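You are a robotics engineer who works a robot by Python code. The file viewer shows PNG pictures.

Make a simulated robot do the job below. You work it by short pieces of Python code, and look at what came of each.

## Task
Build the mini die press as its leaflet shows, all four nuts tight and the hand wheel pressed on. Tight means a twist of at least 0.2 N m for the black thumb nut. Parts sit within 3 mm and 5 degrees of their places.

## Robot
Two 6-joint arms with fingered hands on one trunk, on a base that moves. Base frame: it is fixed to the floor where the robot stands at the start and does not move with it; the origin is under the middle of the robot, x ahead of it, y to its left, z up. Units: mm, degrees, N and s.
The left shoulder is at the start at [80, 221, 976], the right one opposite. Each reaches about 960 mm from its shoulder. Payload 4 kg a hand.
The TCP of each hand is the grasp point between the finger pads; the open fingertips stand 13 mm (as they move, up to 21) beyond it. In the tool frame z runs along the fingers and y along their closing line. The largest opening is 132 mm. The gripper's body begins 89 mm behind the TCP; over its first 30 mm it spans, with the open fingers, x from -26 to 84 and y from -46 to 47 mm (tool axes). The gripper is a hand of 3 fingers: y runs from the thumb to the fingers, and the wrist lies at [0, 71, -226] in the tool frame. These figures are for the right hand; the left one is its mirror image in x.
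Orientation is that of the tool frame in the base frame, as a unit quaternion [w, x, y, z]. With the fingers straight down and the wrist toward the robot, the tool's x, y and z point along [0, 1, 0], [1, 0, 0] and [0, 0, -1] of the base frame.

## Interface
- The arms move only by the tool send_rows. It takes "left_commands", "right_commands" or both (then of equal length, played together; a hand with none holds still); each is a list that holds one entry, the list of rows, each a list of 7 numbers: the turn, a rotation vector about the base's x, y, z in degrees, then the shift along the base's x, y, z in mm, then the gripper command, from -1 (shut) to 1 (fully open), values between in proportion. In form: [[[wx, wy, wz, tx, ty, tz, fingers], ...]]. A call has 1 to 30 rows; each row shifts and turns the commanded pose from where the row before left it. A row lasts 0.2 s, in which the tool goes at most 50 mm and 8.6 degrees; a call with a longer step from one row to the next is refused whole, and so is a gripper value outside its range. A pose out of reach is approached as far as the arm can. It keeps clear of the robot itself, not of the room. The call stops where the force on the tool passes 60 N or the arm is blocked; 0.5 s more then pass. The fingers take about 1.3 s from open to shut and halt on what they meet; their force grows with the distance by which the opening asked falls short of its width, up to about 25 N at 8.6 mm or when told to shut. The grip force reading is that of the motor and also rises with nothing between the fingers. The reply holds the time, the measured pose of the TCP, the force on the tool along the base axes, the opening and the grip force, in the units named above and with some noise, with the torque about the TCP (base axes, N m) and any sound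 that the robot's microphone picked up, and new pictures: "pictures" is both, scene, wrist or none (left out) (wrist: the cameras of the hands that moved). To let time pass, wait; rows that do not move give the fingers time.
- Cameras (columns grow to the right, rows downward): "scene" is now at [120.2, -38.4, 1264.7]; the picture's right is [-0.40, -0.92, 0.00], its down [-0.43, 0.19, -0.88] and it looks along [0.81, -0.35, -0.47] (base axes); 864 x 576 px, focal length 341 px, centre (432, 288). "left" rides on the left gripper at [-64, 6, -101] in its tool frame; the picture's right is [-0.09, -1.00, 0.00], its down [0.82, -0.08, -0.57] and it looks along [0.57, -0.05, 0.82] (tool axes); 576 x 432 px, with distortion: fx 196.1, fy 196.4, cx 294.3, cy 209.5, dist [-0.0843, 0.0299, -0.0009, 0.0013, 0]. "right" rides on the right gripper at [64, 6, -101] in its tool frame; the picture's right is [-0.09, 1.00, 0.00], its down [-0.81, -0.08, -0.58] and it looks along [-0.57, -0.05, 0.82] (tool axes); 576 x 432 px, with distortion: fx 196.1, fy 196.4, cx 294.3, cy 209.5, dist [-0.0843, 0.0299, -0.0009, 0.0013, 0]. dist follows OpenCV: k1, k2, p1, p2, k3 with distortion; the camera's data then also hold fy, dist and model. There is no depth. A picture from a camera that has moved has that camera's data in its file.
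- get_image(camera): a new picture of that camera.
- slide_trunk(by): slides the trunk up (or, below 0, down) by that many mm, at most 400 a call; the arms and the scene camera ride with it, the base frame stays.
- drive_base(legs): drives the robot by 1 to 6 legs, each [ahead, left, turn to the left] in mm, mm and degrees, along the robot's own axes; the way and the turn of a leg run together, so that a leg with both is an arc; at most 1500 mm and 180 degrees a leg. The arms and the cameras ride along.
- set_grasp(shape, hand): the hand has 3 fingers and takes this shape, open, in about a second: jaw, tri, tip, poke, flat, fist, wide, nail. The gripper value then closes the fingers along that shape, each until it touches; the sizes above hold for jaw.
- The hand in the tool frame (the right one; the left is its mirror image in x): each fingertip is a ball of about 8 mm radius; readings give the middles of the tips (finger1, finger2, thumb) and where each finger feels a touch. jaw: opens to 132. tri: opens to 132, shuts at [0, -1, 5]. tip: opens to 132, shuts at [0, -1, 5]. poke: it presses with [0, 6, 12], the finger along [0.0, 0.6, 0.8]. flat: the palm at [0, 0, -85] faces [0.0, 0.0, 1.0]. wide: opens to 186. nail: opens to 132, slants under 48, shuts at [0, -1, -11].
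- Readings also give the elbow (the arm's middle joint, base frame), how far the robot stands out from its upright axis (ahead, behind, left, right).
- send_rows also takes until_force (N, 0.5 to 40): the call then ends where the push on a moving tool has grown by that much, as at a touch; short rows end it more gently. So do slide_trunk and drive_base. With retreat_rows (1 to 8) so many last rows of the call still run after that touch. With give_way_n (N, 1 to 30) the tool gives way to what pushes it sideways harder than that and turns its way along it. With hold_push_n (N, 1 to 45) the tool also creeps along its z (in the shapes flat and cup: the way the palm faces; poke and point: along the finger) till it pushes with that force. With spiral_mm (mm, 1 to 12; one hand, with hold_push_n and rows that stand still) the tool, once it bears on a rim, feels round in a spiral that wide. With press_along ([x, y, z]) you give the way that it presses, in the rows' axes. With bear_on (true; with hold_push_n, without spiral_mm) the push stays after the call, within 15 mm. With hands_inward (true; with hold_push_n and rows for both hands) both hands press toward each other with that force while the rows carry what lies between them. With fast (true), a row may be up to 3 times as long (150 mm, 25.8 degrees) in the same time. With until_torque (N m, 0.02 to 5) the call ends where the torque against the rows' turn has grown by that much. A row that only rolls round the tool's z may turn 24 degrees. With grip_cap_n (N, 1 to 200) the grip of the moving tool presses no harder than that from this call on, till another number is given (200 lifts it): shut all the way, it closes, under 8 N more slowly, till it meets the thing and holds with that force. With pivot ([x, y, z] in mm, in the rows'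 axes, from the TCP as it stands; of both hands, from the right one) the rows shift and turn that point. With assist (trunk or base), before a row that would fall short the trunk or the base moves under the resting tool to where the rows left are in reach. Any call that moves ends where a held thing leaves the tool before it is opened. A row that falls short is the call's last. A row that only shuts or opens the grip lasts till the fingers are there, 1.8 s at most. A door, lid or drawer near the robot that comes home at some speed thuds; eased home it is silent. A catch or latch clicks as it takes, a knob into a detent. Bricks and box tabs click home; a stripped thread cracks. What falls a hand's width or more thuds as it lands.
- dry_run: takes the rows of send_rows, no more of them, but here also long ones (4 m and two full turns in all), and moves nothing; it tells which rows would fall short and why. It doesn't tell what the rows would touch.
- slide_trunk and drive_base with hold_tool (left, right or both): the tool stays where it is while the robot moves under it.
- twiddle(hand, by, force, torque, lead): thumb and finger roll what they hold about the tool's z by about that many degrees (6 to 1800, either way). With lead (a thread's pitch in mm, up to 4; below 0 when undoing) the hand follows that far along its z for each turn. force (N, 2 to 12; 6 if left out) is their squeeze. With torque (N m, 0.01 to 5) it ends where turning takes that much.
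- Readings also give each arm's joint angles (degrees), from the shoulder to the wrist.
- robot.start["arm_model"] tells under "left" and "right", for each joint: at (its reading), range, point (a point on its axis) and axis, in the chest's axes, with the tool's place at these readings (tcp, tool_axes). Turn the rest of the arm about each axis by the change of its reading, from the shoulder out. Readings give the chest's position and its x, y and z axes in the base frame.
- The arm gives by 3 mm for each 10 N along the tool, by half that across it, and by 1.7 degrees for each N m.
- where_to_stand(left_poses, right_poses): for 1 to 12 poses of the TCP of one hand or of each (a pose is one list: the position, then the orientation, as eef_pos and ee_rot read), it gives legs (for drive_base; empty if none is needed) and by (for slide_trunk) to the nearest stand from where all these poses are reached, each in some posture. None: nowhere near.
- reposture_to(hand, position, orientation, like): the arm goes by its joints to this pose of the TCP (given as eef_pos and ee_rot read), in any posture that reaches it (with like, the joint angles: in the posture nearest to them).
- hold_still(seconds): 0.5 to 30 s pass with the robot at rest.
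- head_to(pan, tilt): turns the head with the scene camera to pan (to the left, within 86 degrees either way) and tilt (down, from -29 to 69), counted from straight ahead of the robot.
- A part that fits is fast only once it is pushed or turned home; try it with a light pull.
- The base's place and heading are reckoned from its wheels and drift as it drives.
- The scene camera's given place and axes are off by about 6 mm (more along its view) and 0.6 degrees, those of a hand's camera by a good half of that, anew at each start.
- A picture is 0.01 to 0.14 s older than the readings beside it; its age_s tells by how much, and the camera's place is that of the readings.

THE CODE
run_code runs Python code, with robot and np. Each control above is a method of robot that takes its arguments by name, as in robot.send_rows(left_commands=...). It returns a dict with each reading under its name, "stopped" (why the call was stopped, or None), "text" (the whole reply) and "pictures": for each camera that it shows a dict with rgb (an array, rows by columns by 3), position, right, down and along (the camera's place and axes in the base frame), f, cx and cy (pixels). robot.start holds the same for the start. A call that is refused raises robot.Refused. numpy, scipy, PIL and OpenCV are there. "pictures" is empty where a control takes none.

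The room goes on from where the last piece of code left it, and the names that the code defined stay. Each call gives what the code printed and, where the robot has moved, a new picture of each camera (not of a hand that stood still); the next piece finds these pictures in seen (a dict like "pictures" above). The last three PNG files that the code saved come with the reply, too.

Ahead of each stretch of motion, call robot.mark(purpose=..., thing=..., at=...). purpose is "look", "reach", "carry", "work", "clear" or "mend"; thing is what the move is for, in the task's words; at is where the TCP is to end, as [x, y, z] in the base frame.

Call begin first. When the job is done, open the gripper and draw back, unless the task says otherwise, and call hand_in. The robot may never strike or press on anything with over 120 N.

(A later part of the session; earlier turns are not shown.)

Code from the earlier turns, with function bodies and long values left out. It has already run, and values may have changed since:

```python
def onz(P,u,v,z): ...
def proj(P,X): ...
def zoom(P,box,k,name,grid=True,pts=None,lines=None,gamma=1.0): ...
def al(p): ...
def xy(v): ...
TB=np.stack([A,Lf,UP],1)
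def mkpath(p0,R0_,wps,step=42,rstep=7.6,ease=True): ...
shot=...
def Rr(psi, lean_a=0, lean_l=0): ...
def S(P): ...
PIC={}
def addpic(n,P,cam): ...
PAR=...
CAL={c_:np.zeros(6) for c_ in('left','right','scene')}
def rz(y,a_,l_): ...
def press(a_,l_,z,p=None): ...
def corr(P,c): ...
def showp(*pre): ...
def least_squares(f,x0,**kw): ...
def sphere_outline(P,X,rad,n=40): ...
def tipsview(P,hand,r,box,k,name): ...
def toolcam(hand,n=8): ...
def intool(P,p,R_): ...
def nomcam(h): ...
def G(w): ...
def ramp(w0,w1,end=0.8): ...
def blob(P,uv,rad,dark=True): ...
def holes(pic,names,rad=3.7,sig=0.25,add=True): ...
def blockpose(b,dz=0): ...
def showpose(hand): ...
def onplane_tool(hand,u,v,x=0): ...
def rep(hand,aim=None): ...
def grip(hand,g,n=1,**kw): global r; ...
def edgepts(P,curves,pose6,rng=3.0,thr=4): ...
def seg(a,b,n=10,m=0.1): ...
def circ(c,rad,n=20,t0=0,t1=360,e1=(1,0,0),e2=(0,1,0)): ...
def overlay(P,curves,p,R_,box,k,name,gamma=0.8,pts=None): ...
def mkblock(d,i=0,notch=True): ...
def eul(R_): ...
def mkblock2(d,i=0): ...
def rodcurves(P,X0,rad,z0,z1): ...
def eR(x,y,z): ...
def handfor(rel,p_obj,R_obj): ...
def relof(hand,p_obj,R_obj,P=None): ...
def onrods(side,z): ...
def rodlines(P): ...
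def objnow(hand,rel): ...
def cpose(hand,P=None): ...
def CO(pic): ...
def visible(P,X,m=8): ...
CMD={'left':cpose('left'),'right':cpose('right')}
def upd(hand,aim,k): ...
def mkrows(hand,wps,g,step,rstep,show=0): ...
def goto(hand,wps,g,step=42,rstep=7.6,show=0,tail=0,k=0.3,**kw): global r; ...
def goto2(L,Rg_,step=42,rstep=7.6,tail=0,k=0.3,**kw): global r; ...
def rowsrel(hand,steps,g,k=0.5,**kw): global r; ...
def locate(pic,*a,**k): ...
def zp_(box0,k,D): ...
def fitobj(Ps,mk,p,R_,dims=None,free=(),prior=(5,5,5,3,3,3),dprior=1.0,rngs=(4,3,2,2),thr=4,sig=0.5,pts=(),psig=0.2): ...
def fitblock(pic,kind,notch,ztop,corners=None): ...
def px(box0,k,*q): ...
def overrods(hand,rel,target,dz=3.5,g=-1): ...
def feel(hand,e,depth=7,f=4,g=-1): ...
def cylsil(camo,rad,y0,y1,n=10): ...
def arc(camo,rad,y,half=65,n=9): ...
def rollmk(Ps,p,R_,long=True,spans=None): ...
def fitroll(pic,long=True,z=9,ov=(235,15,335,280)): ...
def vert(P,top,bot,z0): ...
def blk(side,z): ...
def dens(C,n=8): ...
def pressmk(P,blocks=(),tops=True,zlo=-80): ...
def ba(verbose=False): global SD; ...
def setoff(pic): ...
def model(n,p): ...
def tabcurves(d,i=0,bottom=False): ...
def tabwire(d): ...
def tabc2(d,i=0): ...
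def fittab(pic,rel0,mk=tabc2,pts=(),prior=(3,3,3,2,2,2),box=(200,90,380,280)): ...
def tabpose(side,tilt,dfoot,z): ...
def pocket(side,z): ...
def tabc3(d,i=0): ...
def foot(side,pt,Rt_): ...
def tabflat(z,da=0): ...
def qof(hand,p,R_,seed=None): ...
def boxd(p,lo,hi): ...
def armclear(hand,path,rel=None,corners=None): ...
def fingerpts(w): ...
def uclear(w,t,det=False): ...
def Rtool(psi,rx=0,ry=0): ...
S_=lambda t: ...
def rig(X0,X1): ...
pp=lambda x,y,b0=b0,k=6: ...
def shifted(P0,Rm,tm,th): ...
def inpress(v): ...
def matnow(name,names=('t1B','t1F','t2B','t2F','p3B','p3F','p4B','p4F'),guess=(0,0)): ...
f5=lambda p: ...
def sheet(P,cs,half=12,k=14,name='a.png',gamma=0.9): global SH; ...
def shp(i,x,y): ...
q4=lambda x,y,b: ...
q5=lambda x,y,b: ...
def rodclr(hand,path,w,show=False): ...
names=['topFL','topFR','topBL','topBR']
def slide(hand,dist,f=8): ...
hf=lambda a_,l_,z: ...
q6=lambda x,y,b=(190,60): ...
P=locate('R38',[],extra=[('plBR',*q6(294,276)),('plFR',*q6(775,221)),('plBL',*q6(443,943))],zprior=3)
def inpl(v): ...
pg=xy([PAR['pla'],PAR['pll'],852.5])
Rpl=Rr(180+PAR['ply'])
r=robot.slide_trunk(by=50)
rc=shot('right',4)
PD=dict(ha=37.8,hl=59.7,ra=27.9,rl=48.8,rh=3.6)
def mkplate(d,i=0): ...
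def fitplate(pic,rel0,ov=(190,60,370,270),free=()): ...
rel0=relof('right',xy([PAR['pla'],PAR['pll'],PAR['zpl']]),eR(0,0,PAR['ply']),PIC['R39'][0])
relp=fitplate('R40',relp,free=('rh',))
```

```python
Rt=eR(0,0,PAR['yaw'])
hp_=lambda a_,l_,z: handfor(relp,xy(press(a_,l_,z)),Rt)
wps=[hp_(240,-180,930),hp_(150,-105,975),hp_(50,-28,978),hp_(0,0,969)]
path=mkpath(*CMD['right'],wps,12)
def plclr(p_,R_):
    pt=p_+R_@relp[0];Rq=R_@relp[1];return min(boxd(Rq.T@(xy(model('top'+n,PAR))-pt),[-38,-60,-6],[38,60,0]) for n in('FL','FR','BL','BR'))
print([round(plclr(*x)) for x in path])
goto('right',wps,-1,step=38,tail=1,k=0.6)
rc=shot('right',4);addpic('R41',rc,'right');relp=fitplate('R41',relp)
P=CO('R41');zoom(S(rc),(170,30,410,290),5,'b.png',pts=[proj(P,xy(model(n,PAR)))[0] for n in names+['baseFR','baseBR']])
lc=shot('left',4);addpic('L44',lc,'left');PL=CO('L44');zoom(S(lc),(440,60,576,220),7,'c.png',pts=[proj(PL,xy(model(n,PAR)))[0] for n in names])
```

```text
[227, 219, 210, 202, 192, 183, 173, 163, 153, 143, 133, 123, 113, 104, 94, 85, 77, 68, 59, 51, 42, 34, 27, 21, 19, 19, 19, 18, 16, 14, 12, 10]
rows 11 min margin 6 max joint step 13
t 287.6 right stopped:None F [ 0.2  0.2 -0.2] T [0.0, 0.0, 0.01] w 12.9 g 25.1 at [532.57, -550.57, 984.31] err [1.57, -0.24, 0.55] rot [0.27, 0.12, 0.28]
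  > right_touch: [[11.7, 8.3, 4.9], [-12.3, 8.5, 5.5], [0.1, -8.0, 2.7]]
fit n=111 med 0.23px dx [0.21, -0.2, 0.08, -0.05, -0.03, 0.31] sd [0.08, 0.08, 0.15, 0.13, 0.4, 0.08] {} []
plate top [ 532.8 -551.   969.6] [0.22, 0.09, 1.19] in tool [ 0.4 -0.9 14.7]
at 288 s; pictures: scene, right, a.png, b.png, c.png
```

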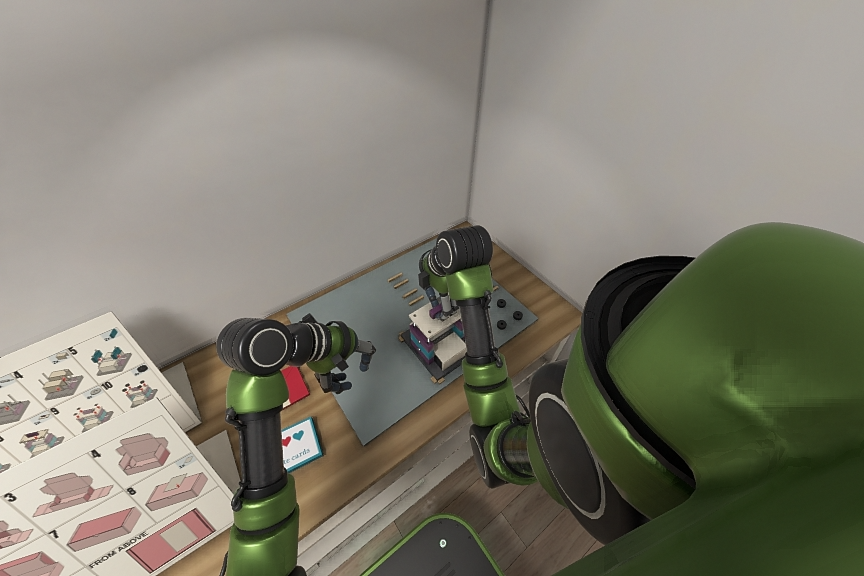

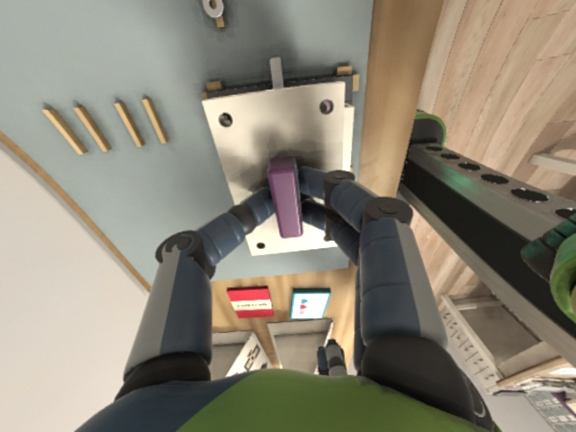

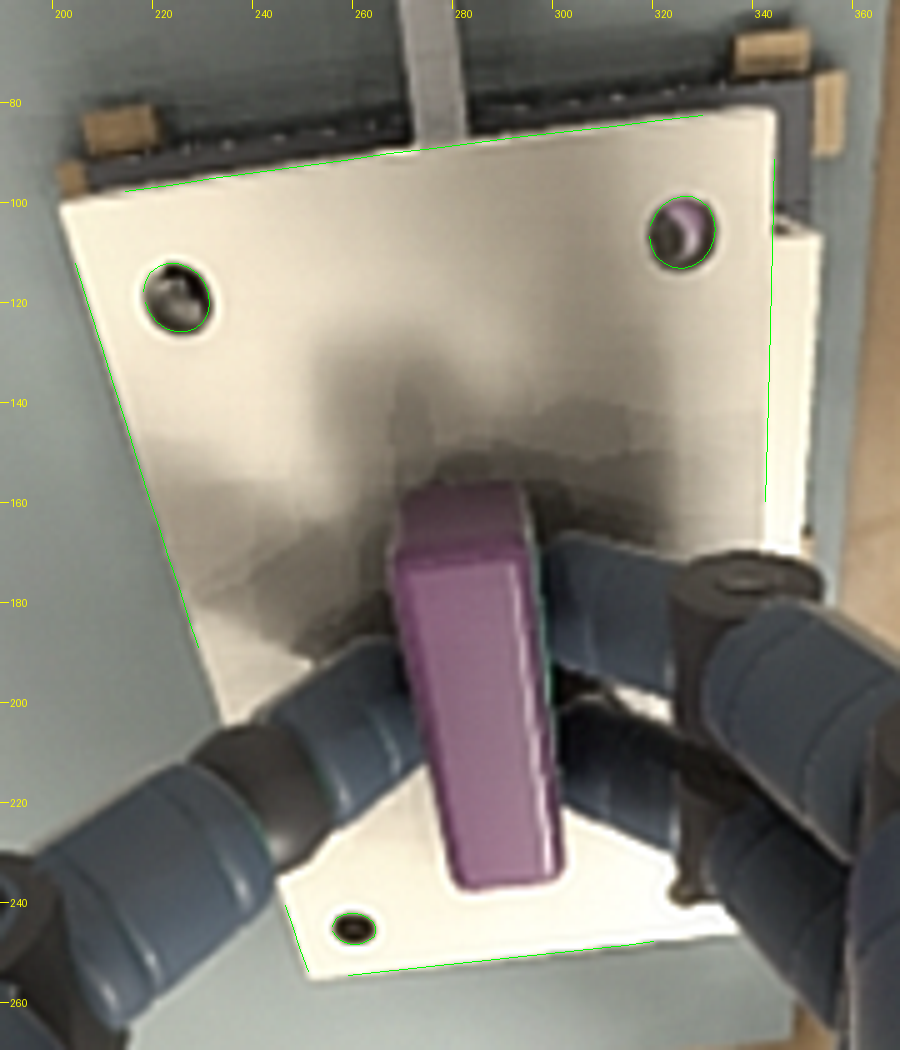

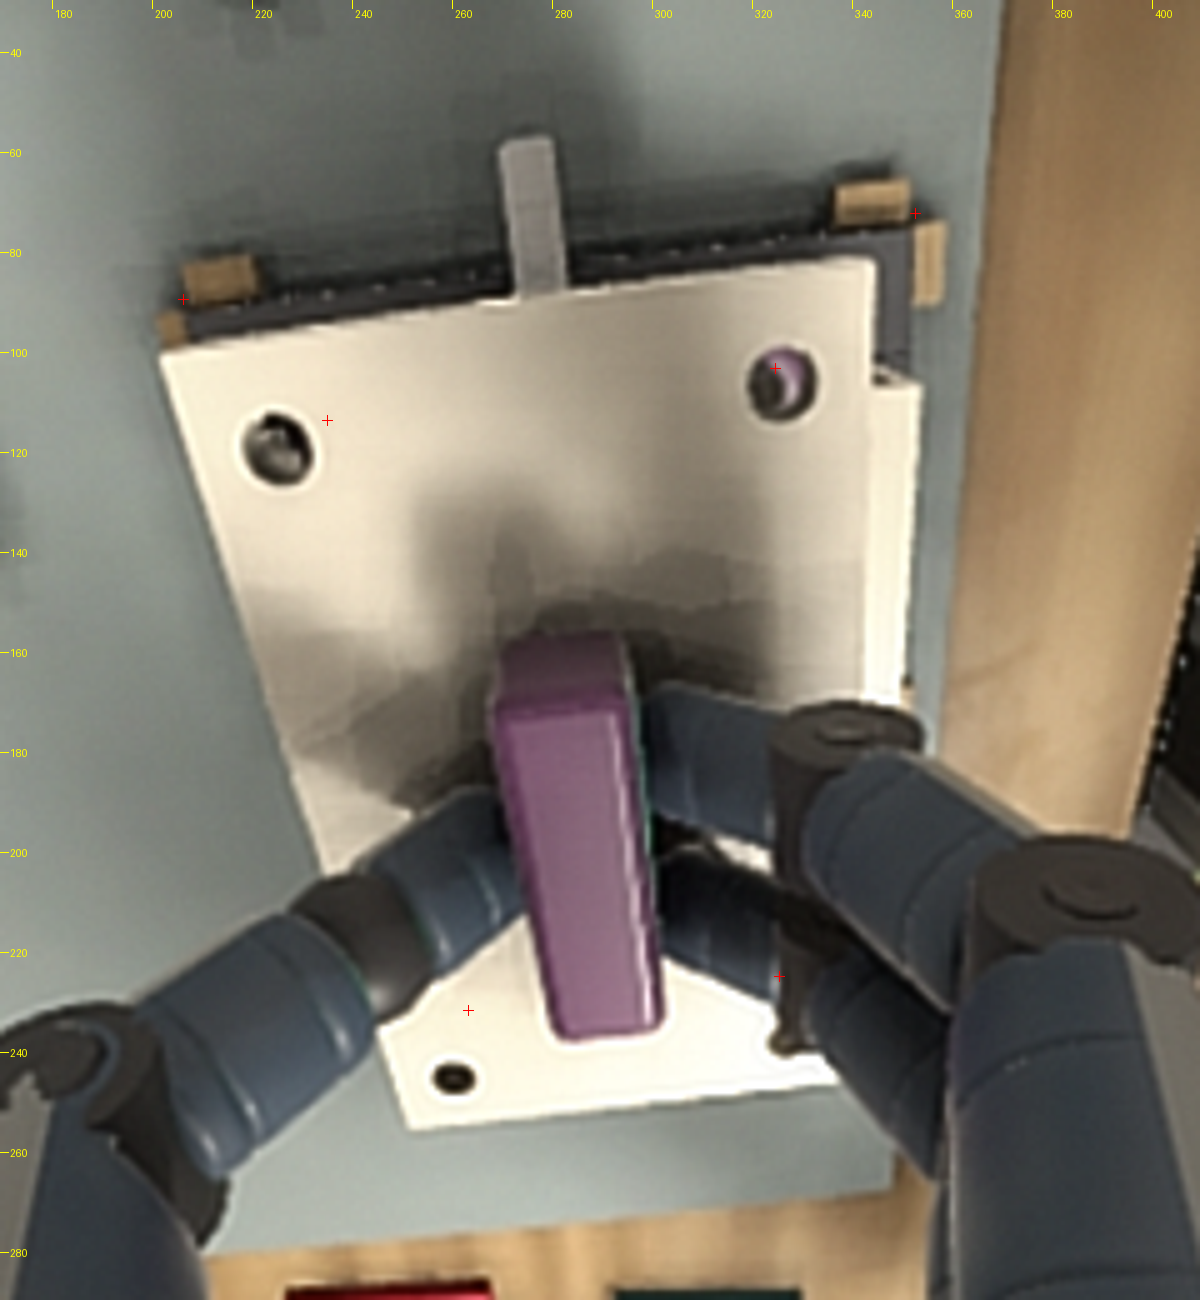

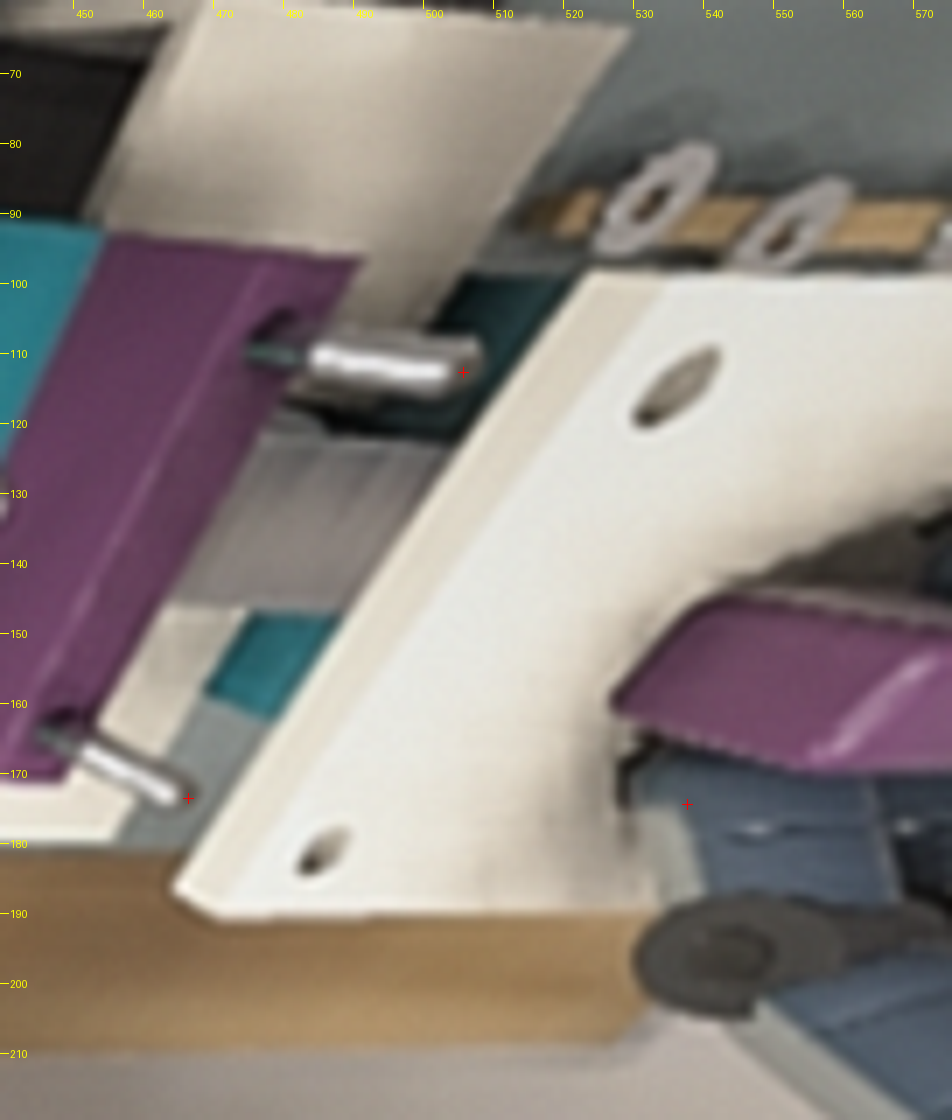

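```python
def COo(pic,off):
    P0_,hand=PIC[pic];Pc=corr(P0_,CAL[hand]);Pc['position']=Pc['position']+TB@np.array(off);return Pc
P34=COo('R34',[0.65,-0.41,-1.77]);P41=CO('R41')
F={'bFR':press(-78,-62,842),'bBR':press(78,-62,842),'ax':press(0,-84,868),'tFR':press(-70,-37.6,882)}
sheet(PIC['R34'][0],[proj(P34,xy(v))[0] for v in F.values()],half=14,k=12,name='a.png',gamma=0.6);SHa=list(SH)
sheet(PIC['R41'][0],[proj(P41,xy(v))[0] for v in F.values()]+[(326,106),(225,119)],half=14,k=12,name='b.png',gamma=0.6);SHb=list(SH)
```

```text
at 288 s; pictures: a.png, b.png
```

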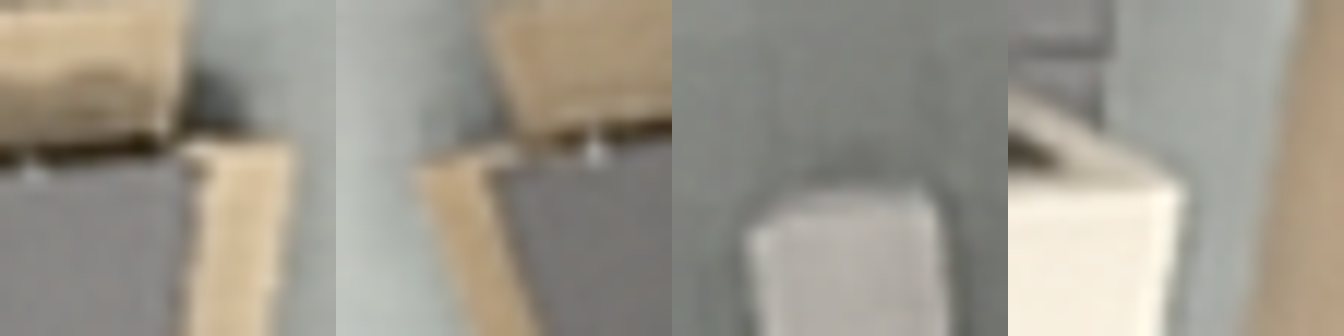

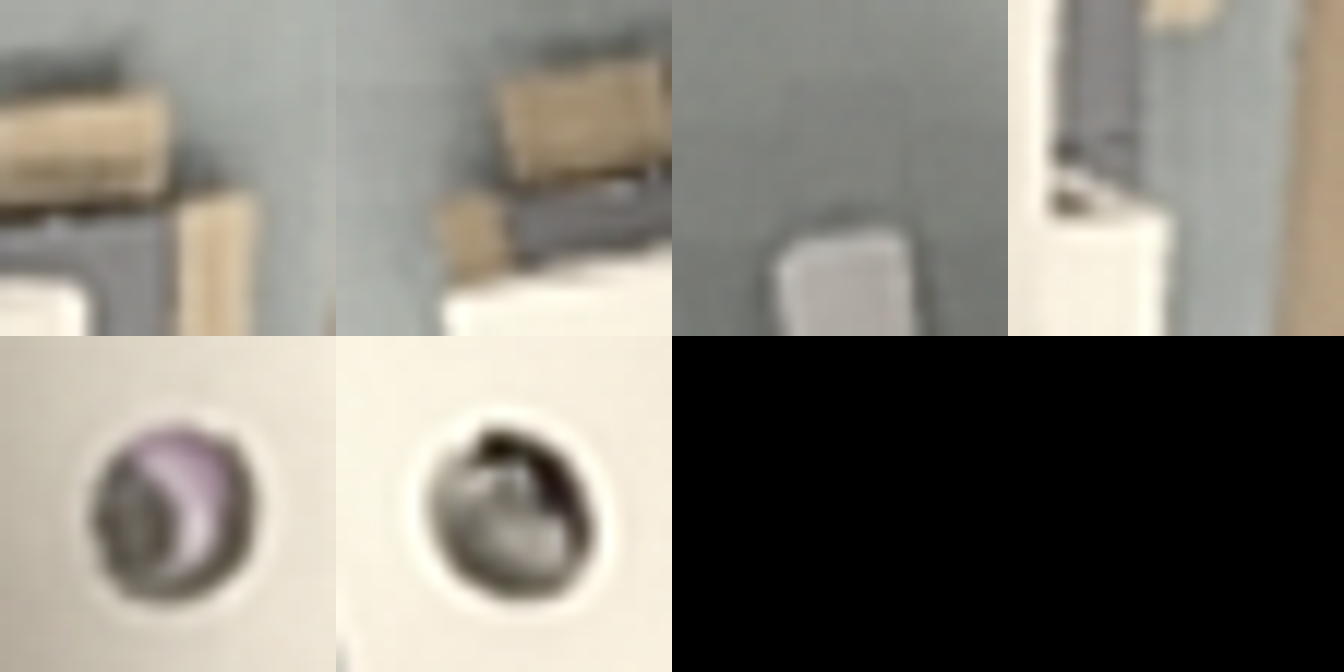

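```python
def shq(SH_,i,x,y): b,x0,y0,k=SH_[i];return np.array([b[0]+(x-x0)/k-.5,b[1]+(y-y0)/k-.5])
M_=[(0,(296,143),(257,192),838),(0,(197,165),(176,216),842),(1,(415,170),(438,205),838),(1,(497,176),(503,211),842),(2,(842,205),(842,238),868),(3,(1185,188),(1172,213),882)]
ex=[]
for j,(i,u0,u1,z) in enumerate(M_):
    X=al(onz(P34,*shq(SHa,i,*u0),z));n='k%d'%j;PAR[n+'_a'],PAR[n+'_l'],PAR[n+'_z']=X;ex.append((n,*shq(SHb,i,*u1)));print(inpress(X))
ex.append(('topFR',*shq(SHb,4,133,514)))
P=locate('R41',[],extra=ex,zprior=2)
pb,Rb=objnow('right',relp);print(inpress(al(pb)))
PL=CO('L44');zoom(S(lc),(440,60,576,220),7,'c.png',pts=[proj(PL,pb+Rb@np.array(v))[0] for v in((27.9,48.8,0),(-27.9,48.8,0),(37.8,59.7,0),(-37.8,59.7,0),(37.8,59.7,-6),(-37.8,59.7,-6))]+[proj(PL,xy(model(n,PAR)))[0] for n in names])
```

```text
[-87.7 -62.8 838. ]
[-79.7 -62.1 842. ]
[ 86.3 -62.7 838. ]
[ 78.7 -61.8 842. ]
[  0.5 -83.  868. ]
[-70.6 -36.8 882. ]
locate R41 d [-0.78, -2.48, 1.12] OFF [-0.1, 0.24, -0.57] res [-0.5, 0.1, 0.2, -0.5, -0.1, -0.4, 0.2, -0.7, -0.2, 0.0, -0.2, 0.1, 0.4, 1.1]
  obj [532.01, -553.46, 970.74] [0.22, 0.09, 1.19]
[  0.9  -2.9 970.7]
at 288 s; pictures: c.png
```

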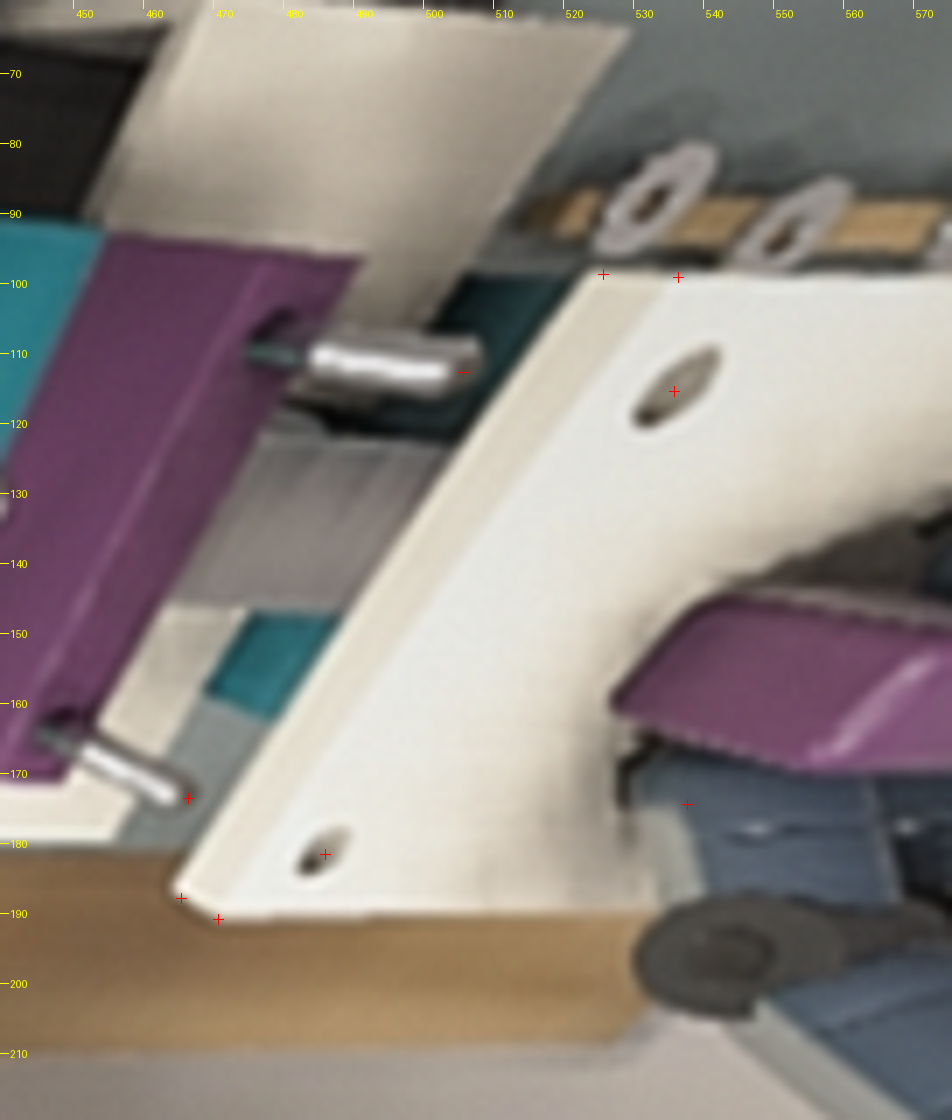

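```python
goto('right',[hp_(0,0,965),hp_(0,0,961.3)],-1,step=6,k=0.8)
rc=shot('right',4);addpic('R42',rc,'right');relp=fitplate('R42',relp)
P=CO('R42');pb,Rb=objnow('right',relp);print(inpress(al(pb)))
kn=['k%d'%j for j in range(6)]
zoom(S(rc),(190,50,370,140),7,'b.png',pts=[proj(P,xy(model(n,PAR)))[0] for n in names+kn],gamma=0.7)
lc=shot('left',4);addpic('L45',lc,'left');PL=CO('L45')
zoom(S(lc),(440,80,560,200),8,'c.png',pts=[proj(PL,pb+Rb@np.array(v))[0] for v in((27.9,48.8,0),(-27.9,48.8,0),(37.8,59.7,0),(-37.8,59.7,0),(37.8,59.7,-6),(-37.8,59.7,-6))]+[proj(PL,xy(model(n,PAR)))[0] for n in names])
```

```text
t 288.6 right stopped:None F [ 0.  0. -1.] T [0.02, -0.02, 0.01] w 12.9 g 24.9 at [529.71, -548.79, 976.37] err [-1.1, 1.35, 0.39] rot [0.35, 0.14, 0.09]
  > right_touch: [[10.4, 7.0, 5.8], [-12.2, 7.7, 5.6], [0.3, -8.4, 2.7]]
fit n=111 med 0.30px dx [0.04, -0.05, 0.22, -0.33, -0.36, -0.06] sd [0.08, 0.08, 0.17, 0.15, 0.41, 0.08] {} []
plate top [ 529.9 -549.2  961.9] [0.02, -0.23, 0.64] in tool [ 0.5 -0.9 14.4]
  obj [529.94, -549.23, 961.9] [0.02, -0.23, 0.64]
[ -1.1   1.4 961.9]
at 289 s; pictures: scene, right, a.png, b.png, c.png
```

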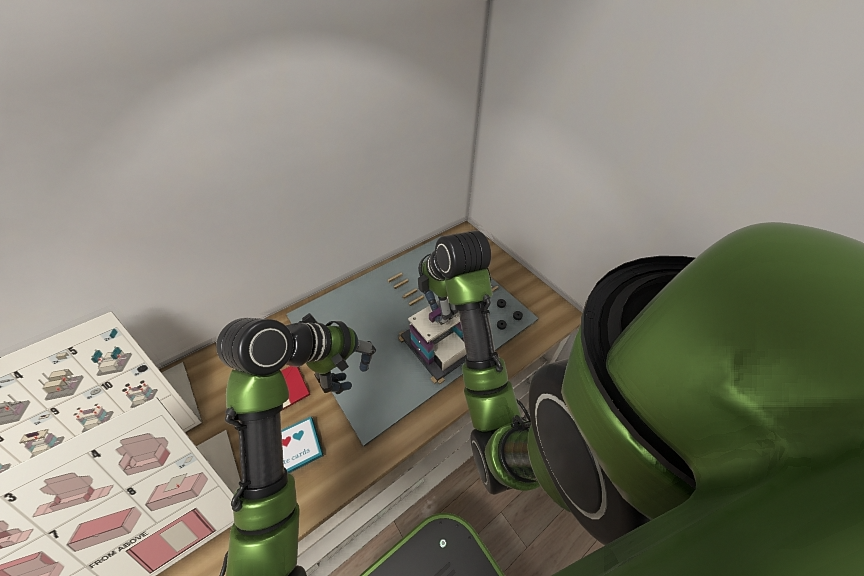

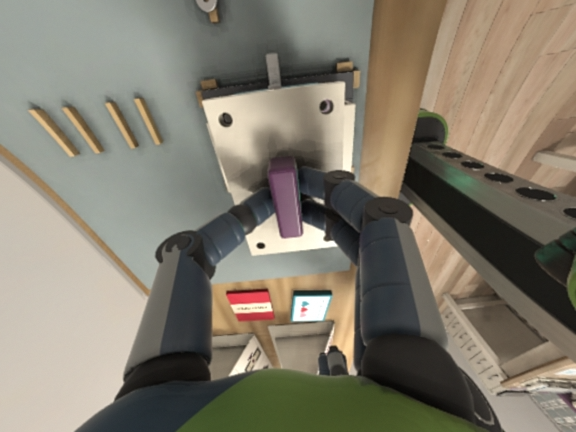

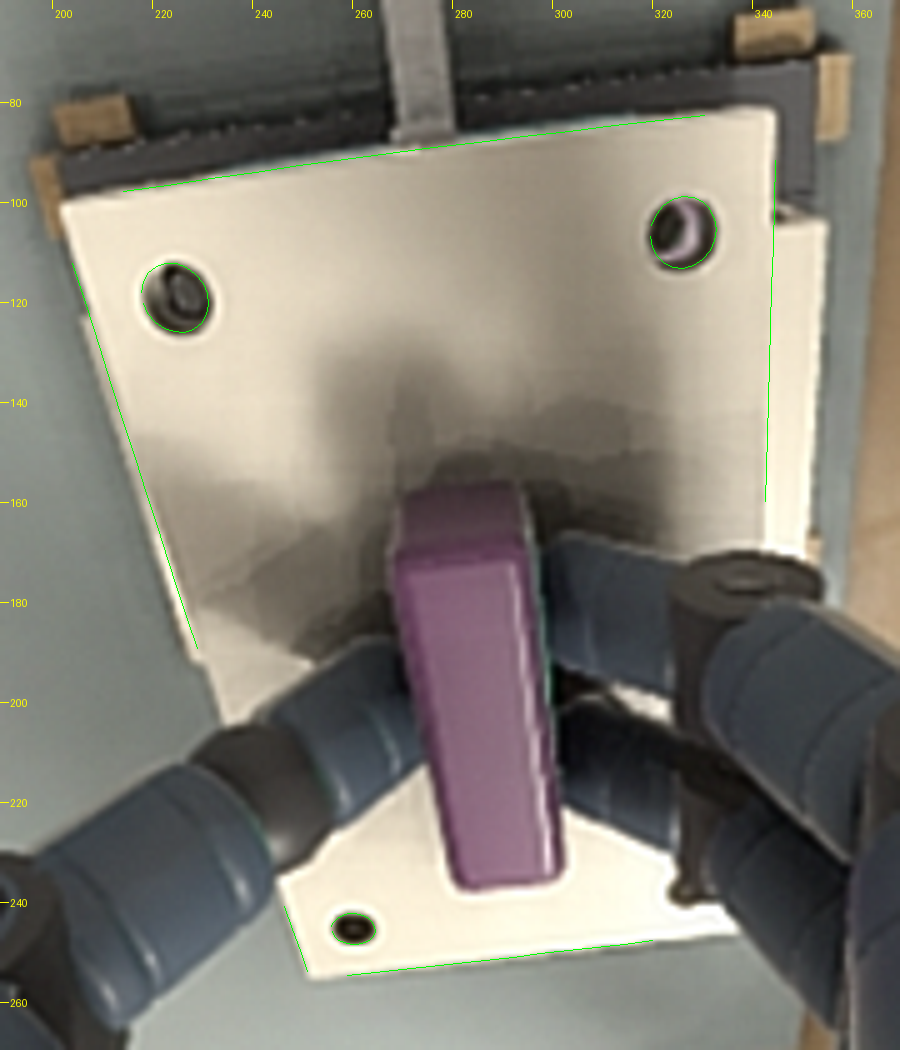

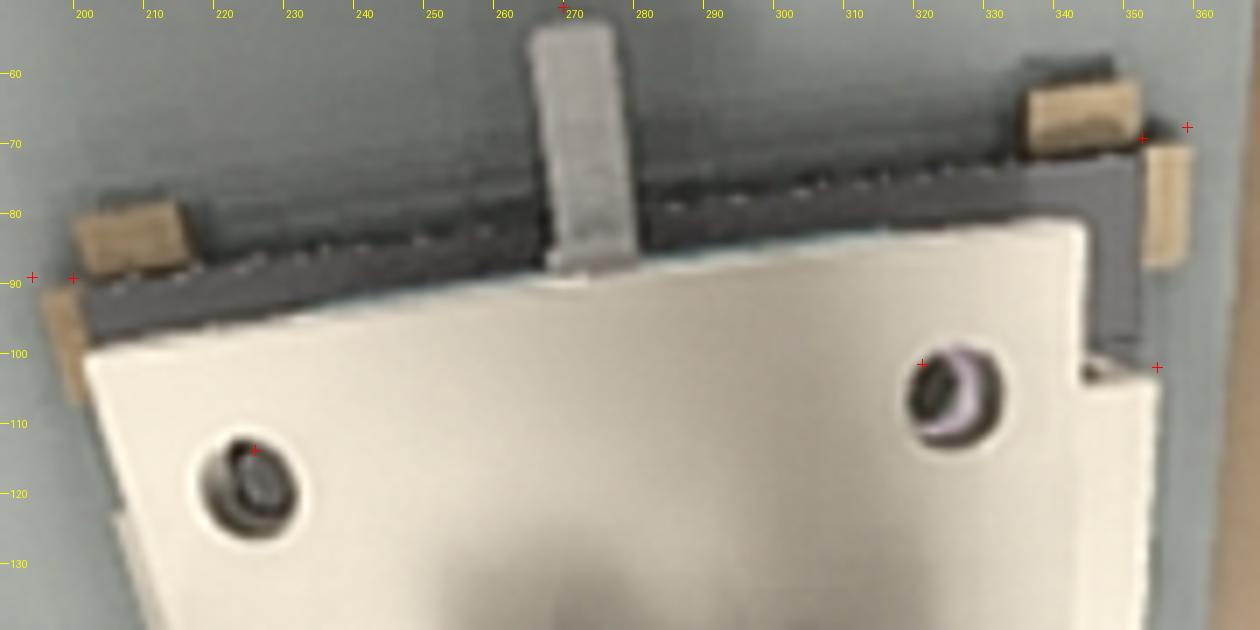

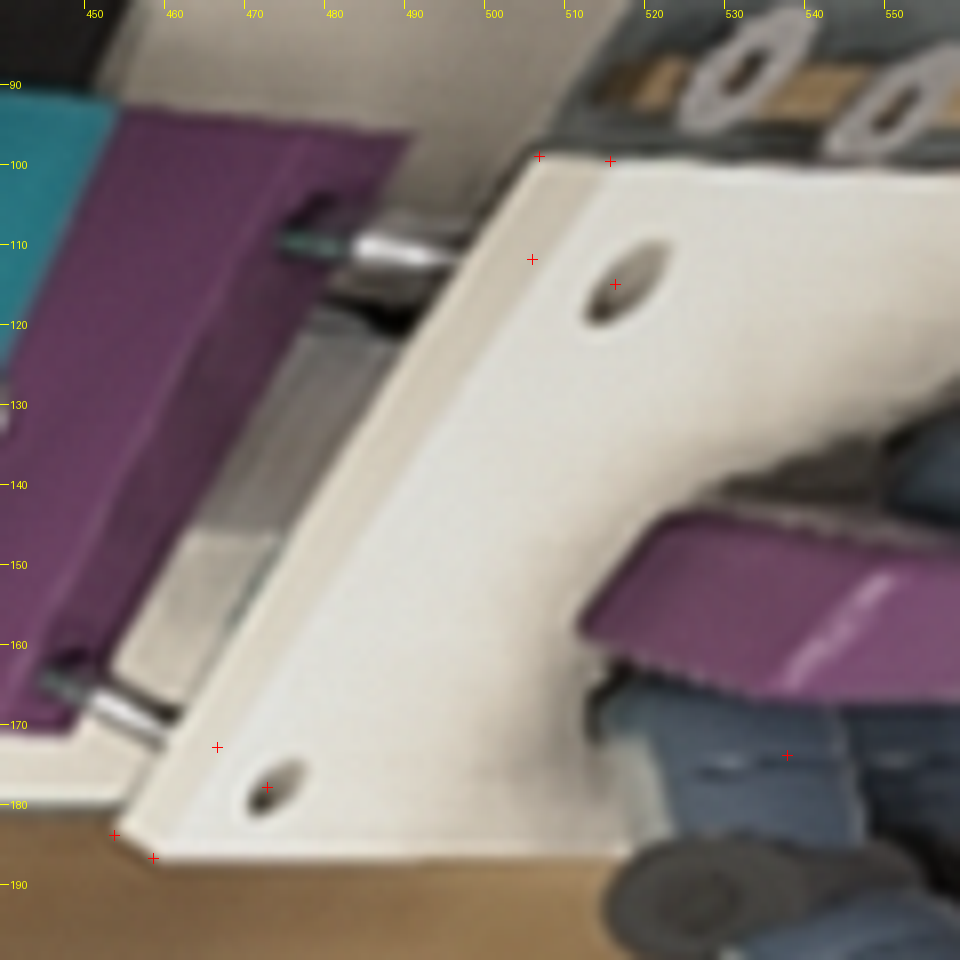

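```python
q7=lambda x,y,b=(190,50):np.array((b[0]+x/7-.5,b[1]+y/7-.5))
P=locate('R42',[],extra=[('topBR',*q7(263,481)),('topFR',*q7(931,391)),('k0',*q7(1192,146)),('k1',*q7(1143,155)),('k2',*q7(42,293)),('k4',*q7(572,25)),('k5',*q7(1160,380))],zprior=1)
pb,Rb=objnow('right',relp);e=inpress(al(pb));print(e)
c=-e[:2]*0.8
rowsrel('right',[(c[0],c[1],-0.4),(0,0,-0.8),(0,0,-1.5),(0,0,-2),(0,0,-2),(0,0,-2),(0,0,-2),(0,0,-2)],-1,until_force=4)
pb,Rb=objnow('right',relp);print(inpress(al(pb)))
rc=shot('right',4);addpic('R43',rc,'right');relp2=fitplate('R43',relp)
lc=shot('left',4);zoom(S(lc),(440,80,560,200),8,'c.png')
```

```text
locate R42 d [0.5, -2.06, -0.39] OFF [0.4, -1.83, -0.96] res [0.5, -0.6, -0.1, 0.1, -0.2, -0.3, 0.4, -0.1, -0.4, -0.0, -0.3, 0.3, 0.1, 0.7]
  obj [530.44, -551.29, 961.51] [0.02, -0.23, 0.64]
[ -0.6  -0.7 961.5]
t 290.6 right stopped:None F [-0.7  0.7 -1.9] T [0.02, -0.04, -0.01] w 12.8 g 25.1 at [531.0, -551.38, 964.14] err [0.09, -0.82, 0.94] rot [-0.05, 0.03, 0.06]
  > right_touch: [[11.2, 7.5, 5.2], [-12.3, 8.3, 4.9], [-0.2, -7.4, 2.6]]
  obj [531.23, -551.85, 949.67] [-0.11, -0.22, 0.67]
[  0.2  -1.2 949.7]
fit n=111 med 0.24px dx [0.04, -0.24, -0.15, 0.37, 0.96, 0.04] sd [0.09, 0.07, 0.16, 0.14, 0.42, 0.08] {} []
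plate top [ 531.3 -552.1  949.5] [0.26, 0.74, 0.71] in tool [ 0.7 -1.  14.6]
at 291 s; pictures: scene, right, a.png, c.png
```

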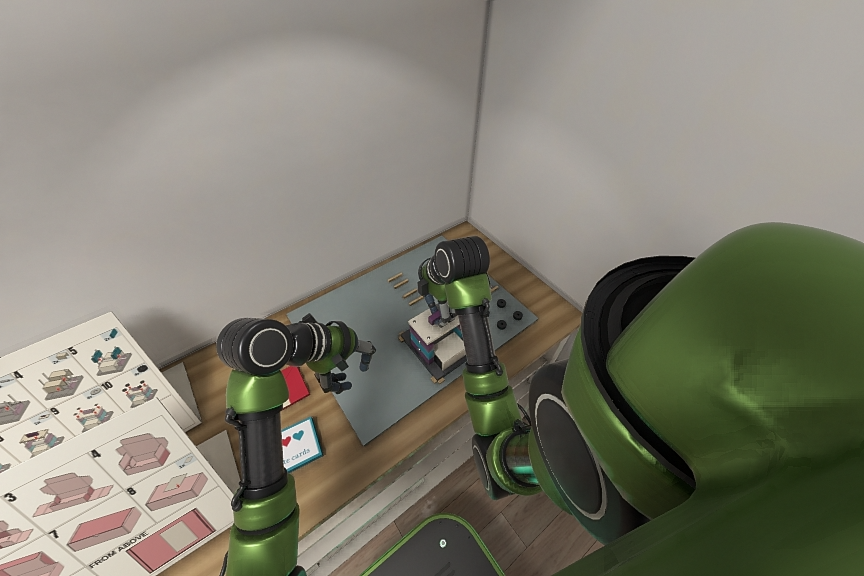

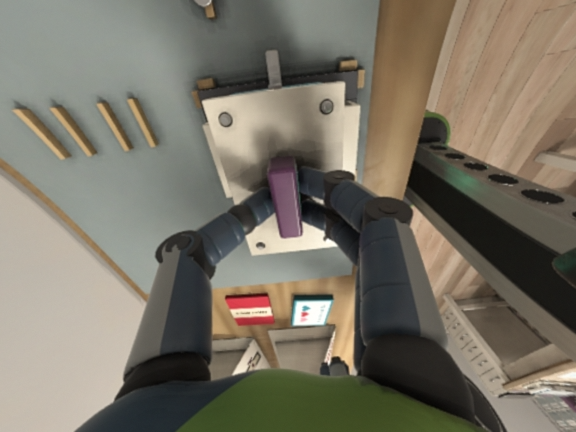

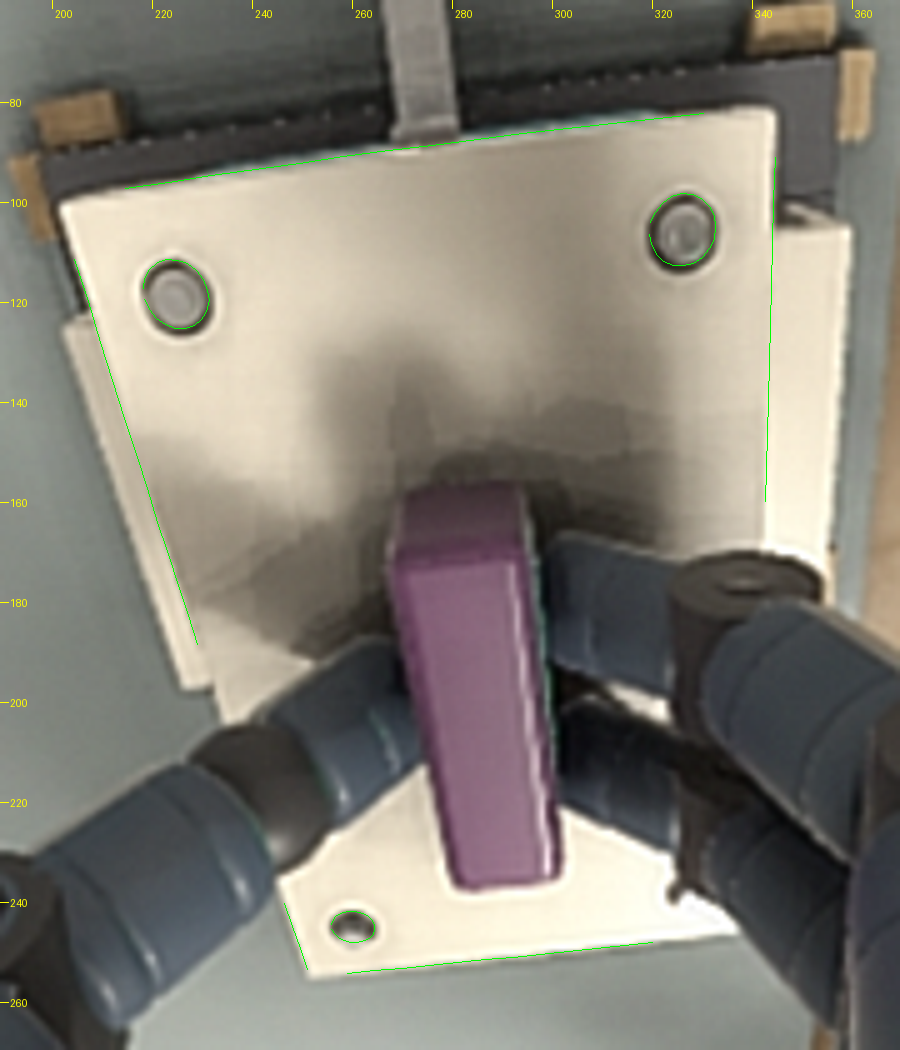

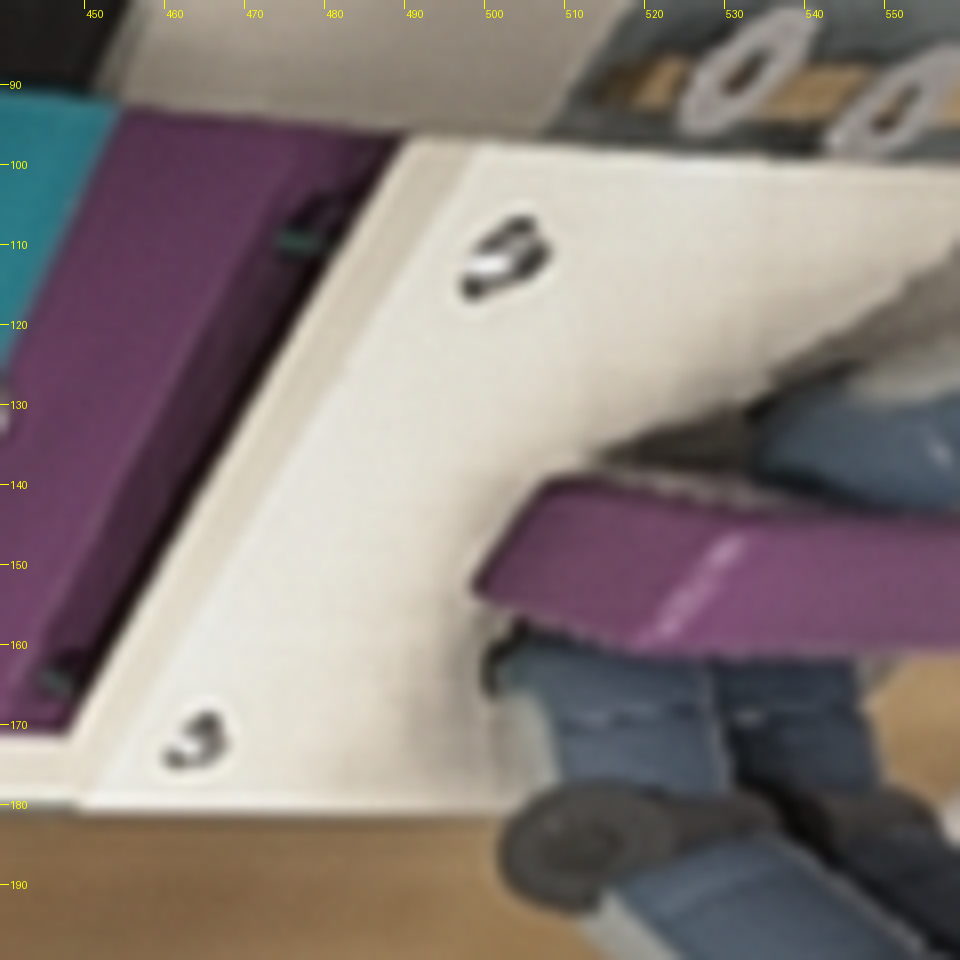

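```python
rowsrel('right',[(0,0,-3),(0,0,-4),(0,0,-3),(0,0,-2),(0,0,-2),(0,0,-2),(0,0,-2),(0,0,-2)],-1,until_force=5,give_way_n=1.5)
pb,Rb=objnow('right',relp);print(inpress(al(pb)))
rc=shot('right',4);addpic('R44',rc,'right');relp2=fitplate('R44',relp)
lc=shot('left',4);zoom(S(lc),(430,70,576,200),8,'c.png')
```

```text
t 292.5 right stopped:stopped in row 8 (right hand): the force on the tool changed by as much as was asked; the commanded pose now lies on the row's line, as far along as the tool got F [-0.2  0.5  0.6] T [0.0, 0.06, 0.0] w 13.3 g 24.8 at [530.45, -551.67, 952.41] err [-0.5, -0.7, 8.74] rot [-0.06, 0.06, -0.02]
  > right_touch: [[12.3, 7.9, 5.7], [-11.7, 8.4, 5.2], [-0.2, -7.9, 3.3]]
  > stopped in row 8 (right hand): the force on the tool changed by as much as was asked; the commanded pose now lies on the row's line, as far along as the tool got
  obj [530.67, -552.15, 937.94] [-0.14, -0.17, 0.63]
[ -0.4  -1.5 937.9]
fit n=100 med 0.35px dx [-0.71, -0.32, 0.43, 0.02, -0.82, -0.34] sd [0.09, 0.07, 0.2, 0.19, 0.52, 0.09] {} []
plate top [ 530.  -552.5  938.4] [-0.11, -0.99, 0.29] in tool [ 0.8 -0.2 14.1]
at 293 s; pictures: scene, right, a.png, c.png
```

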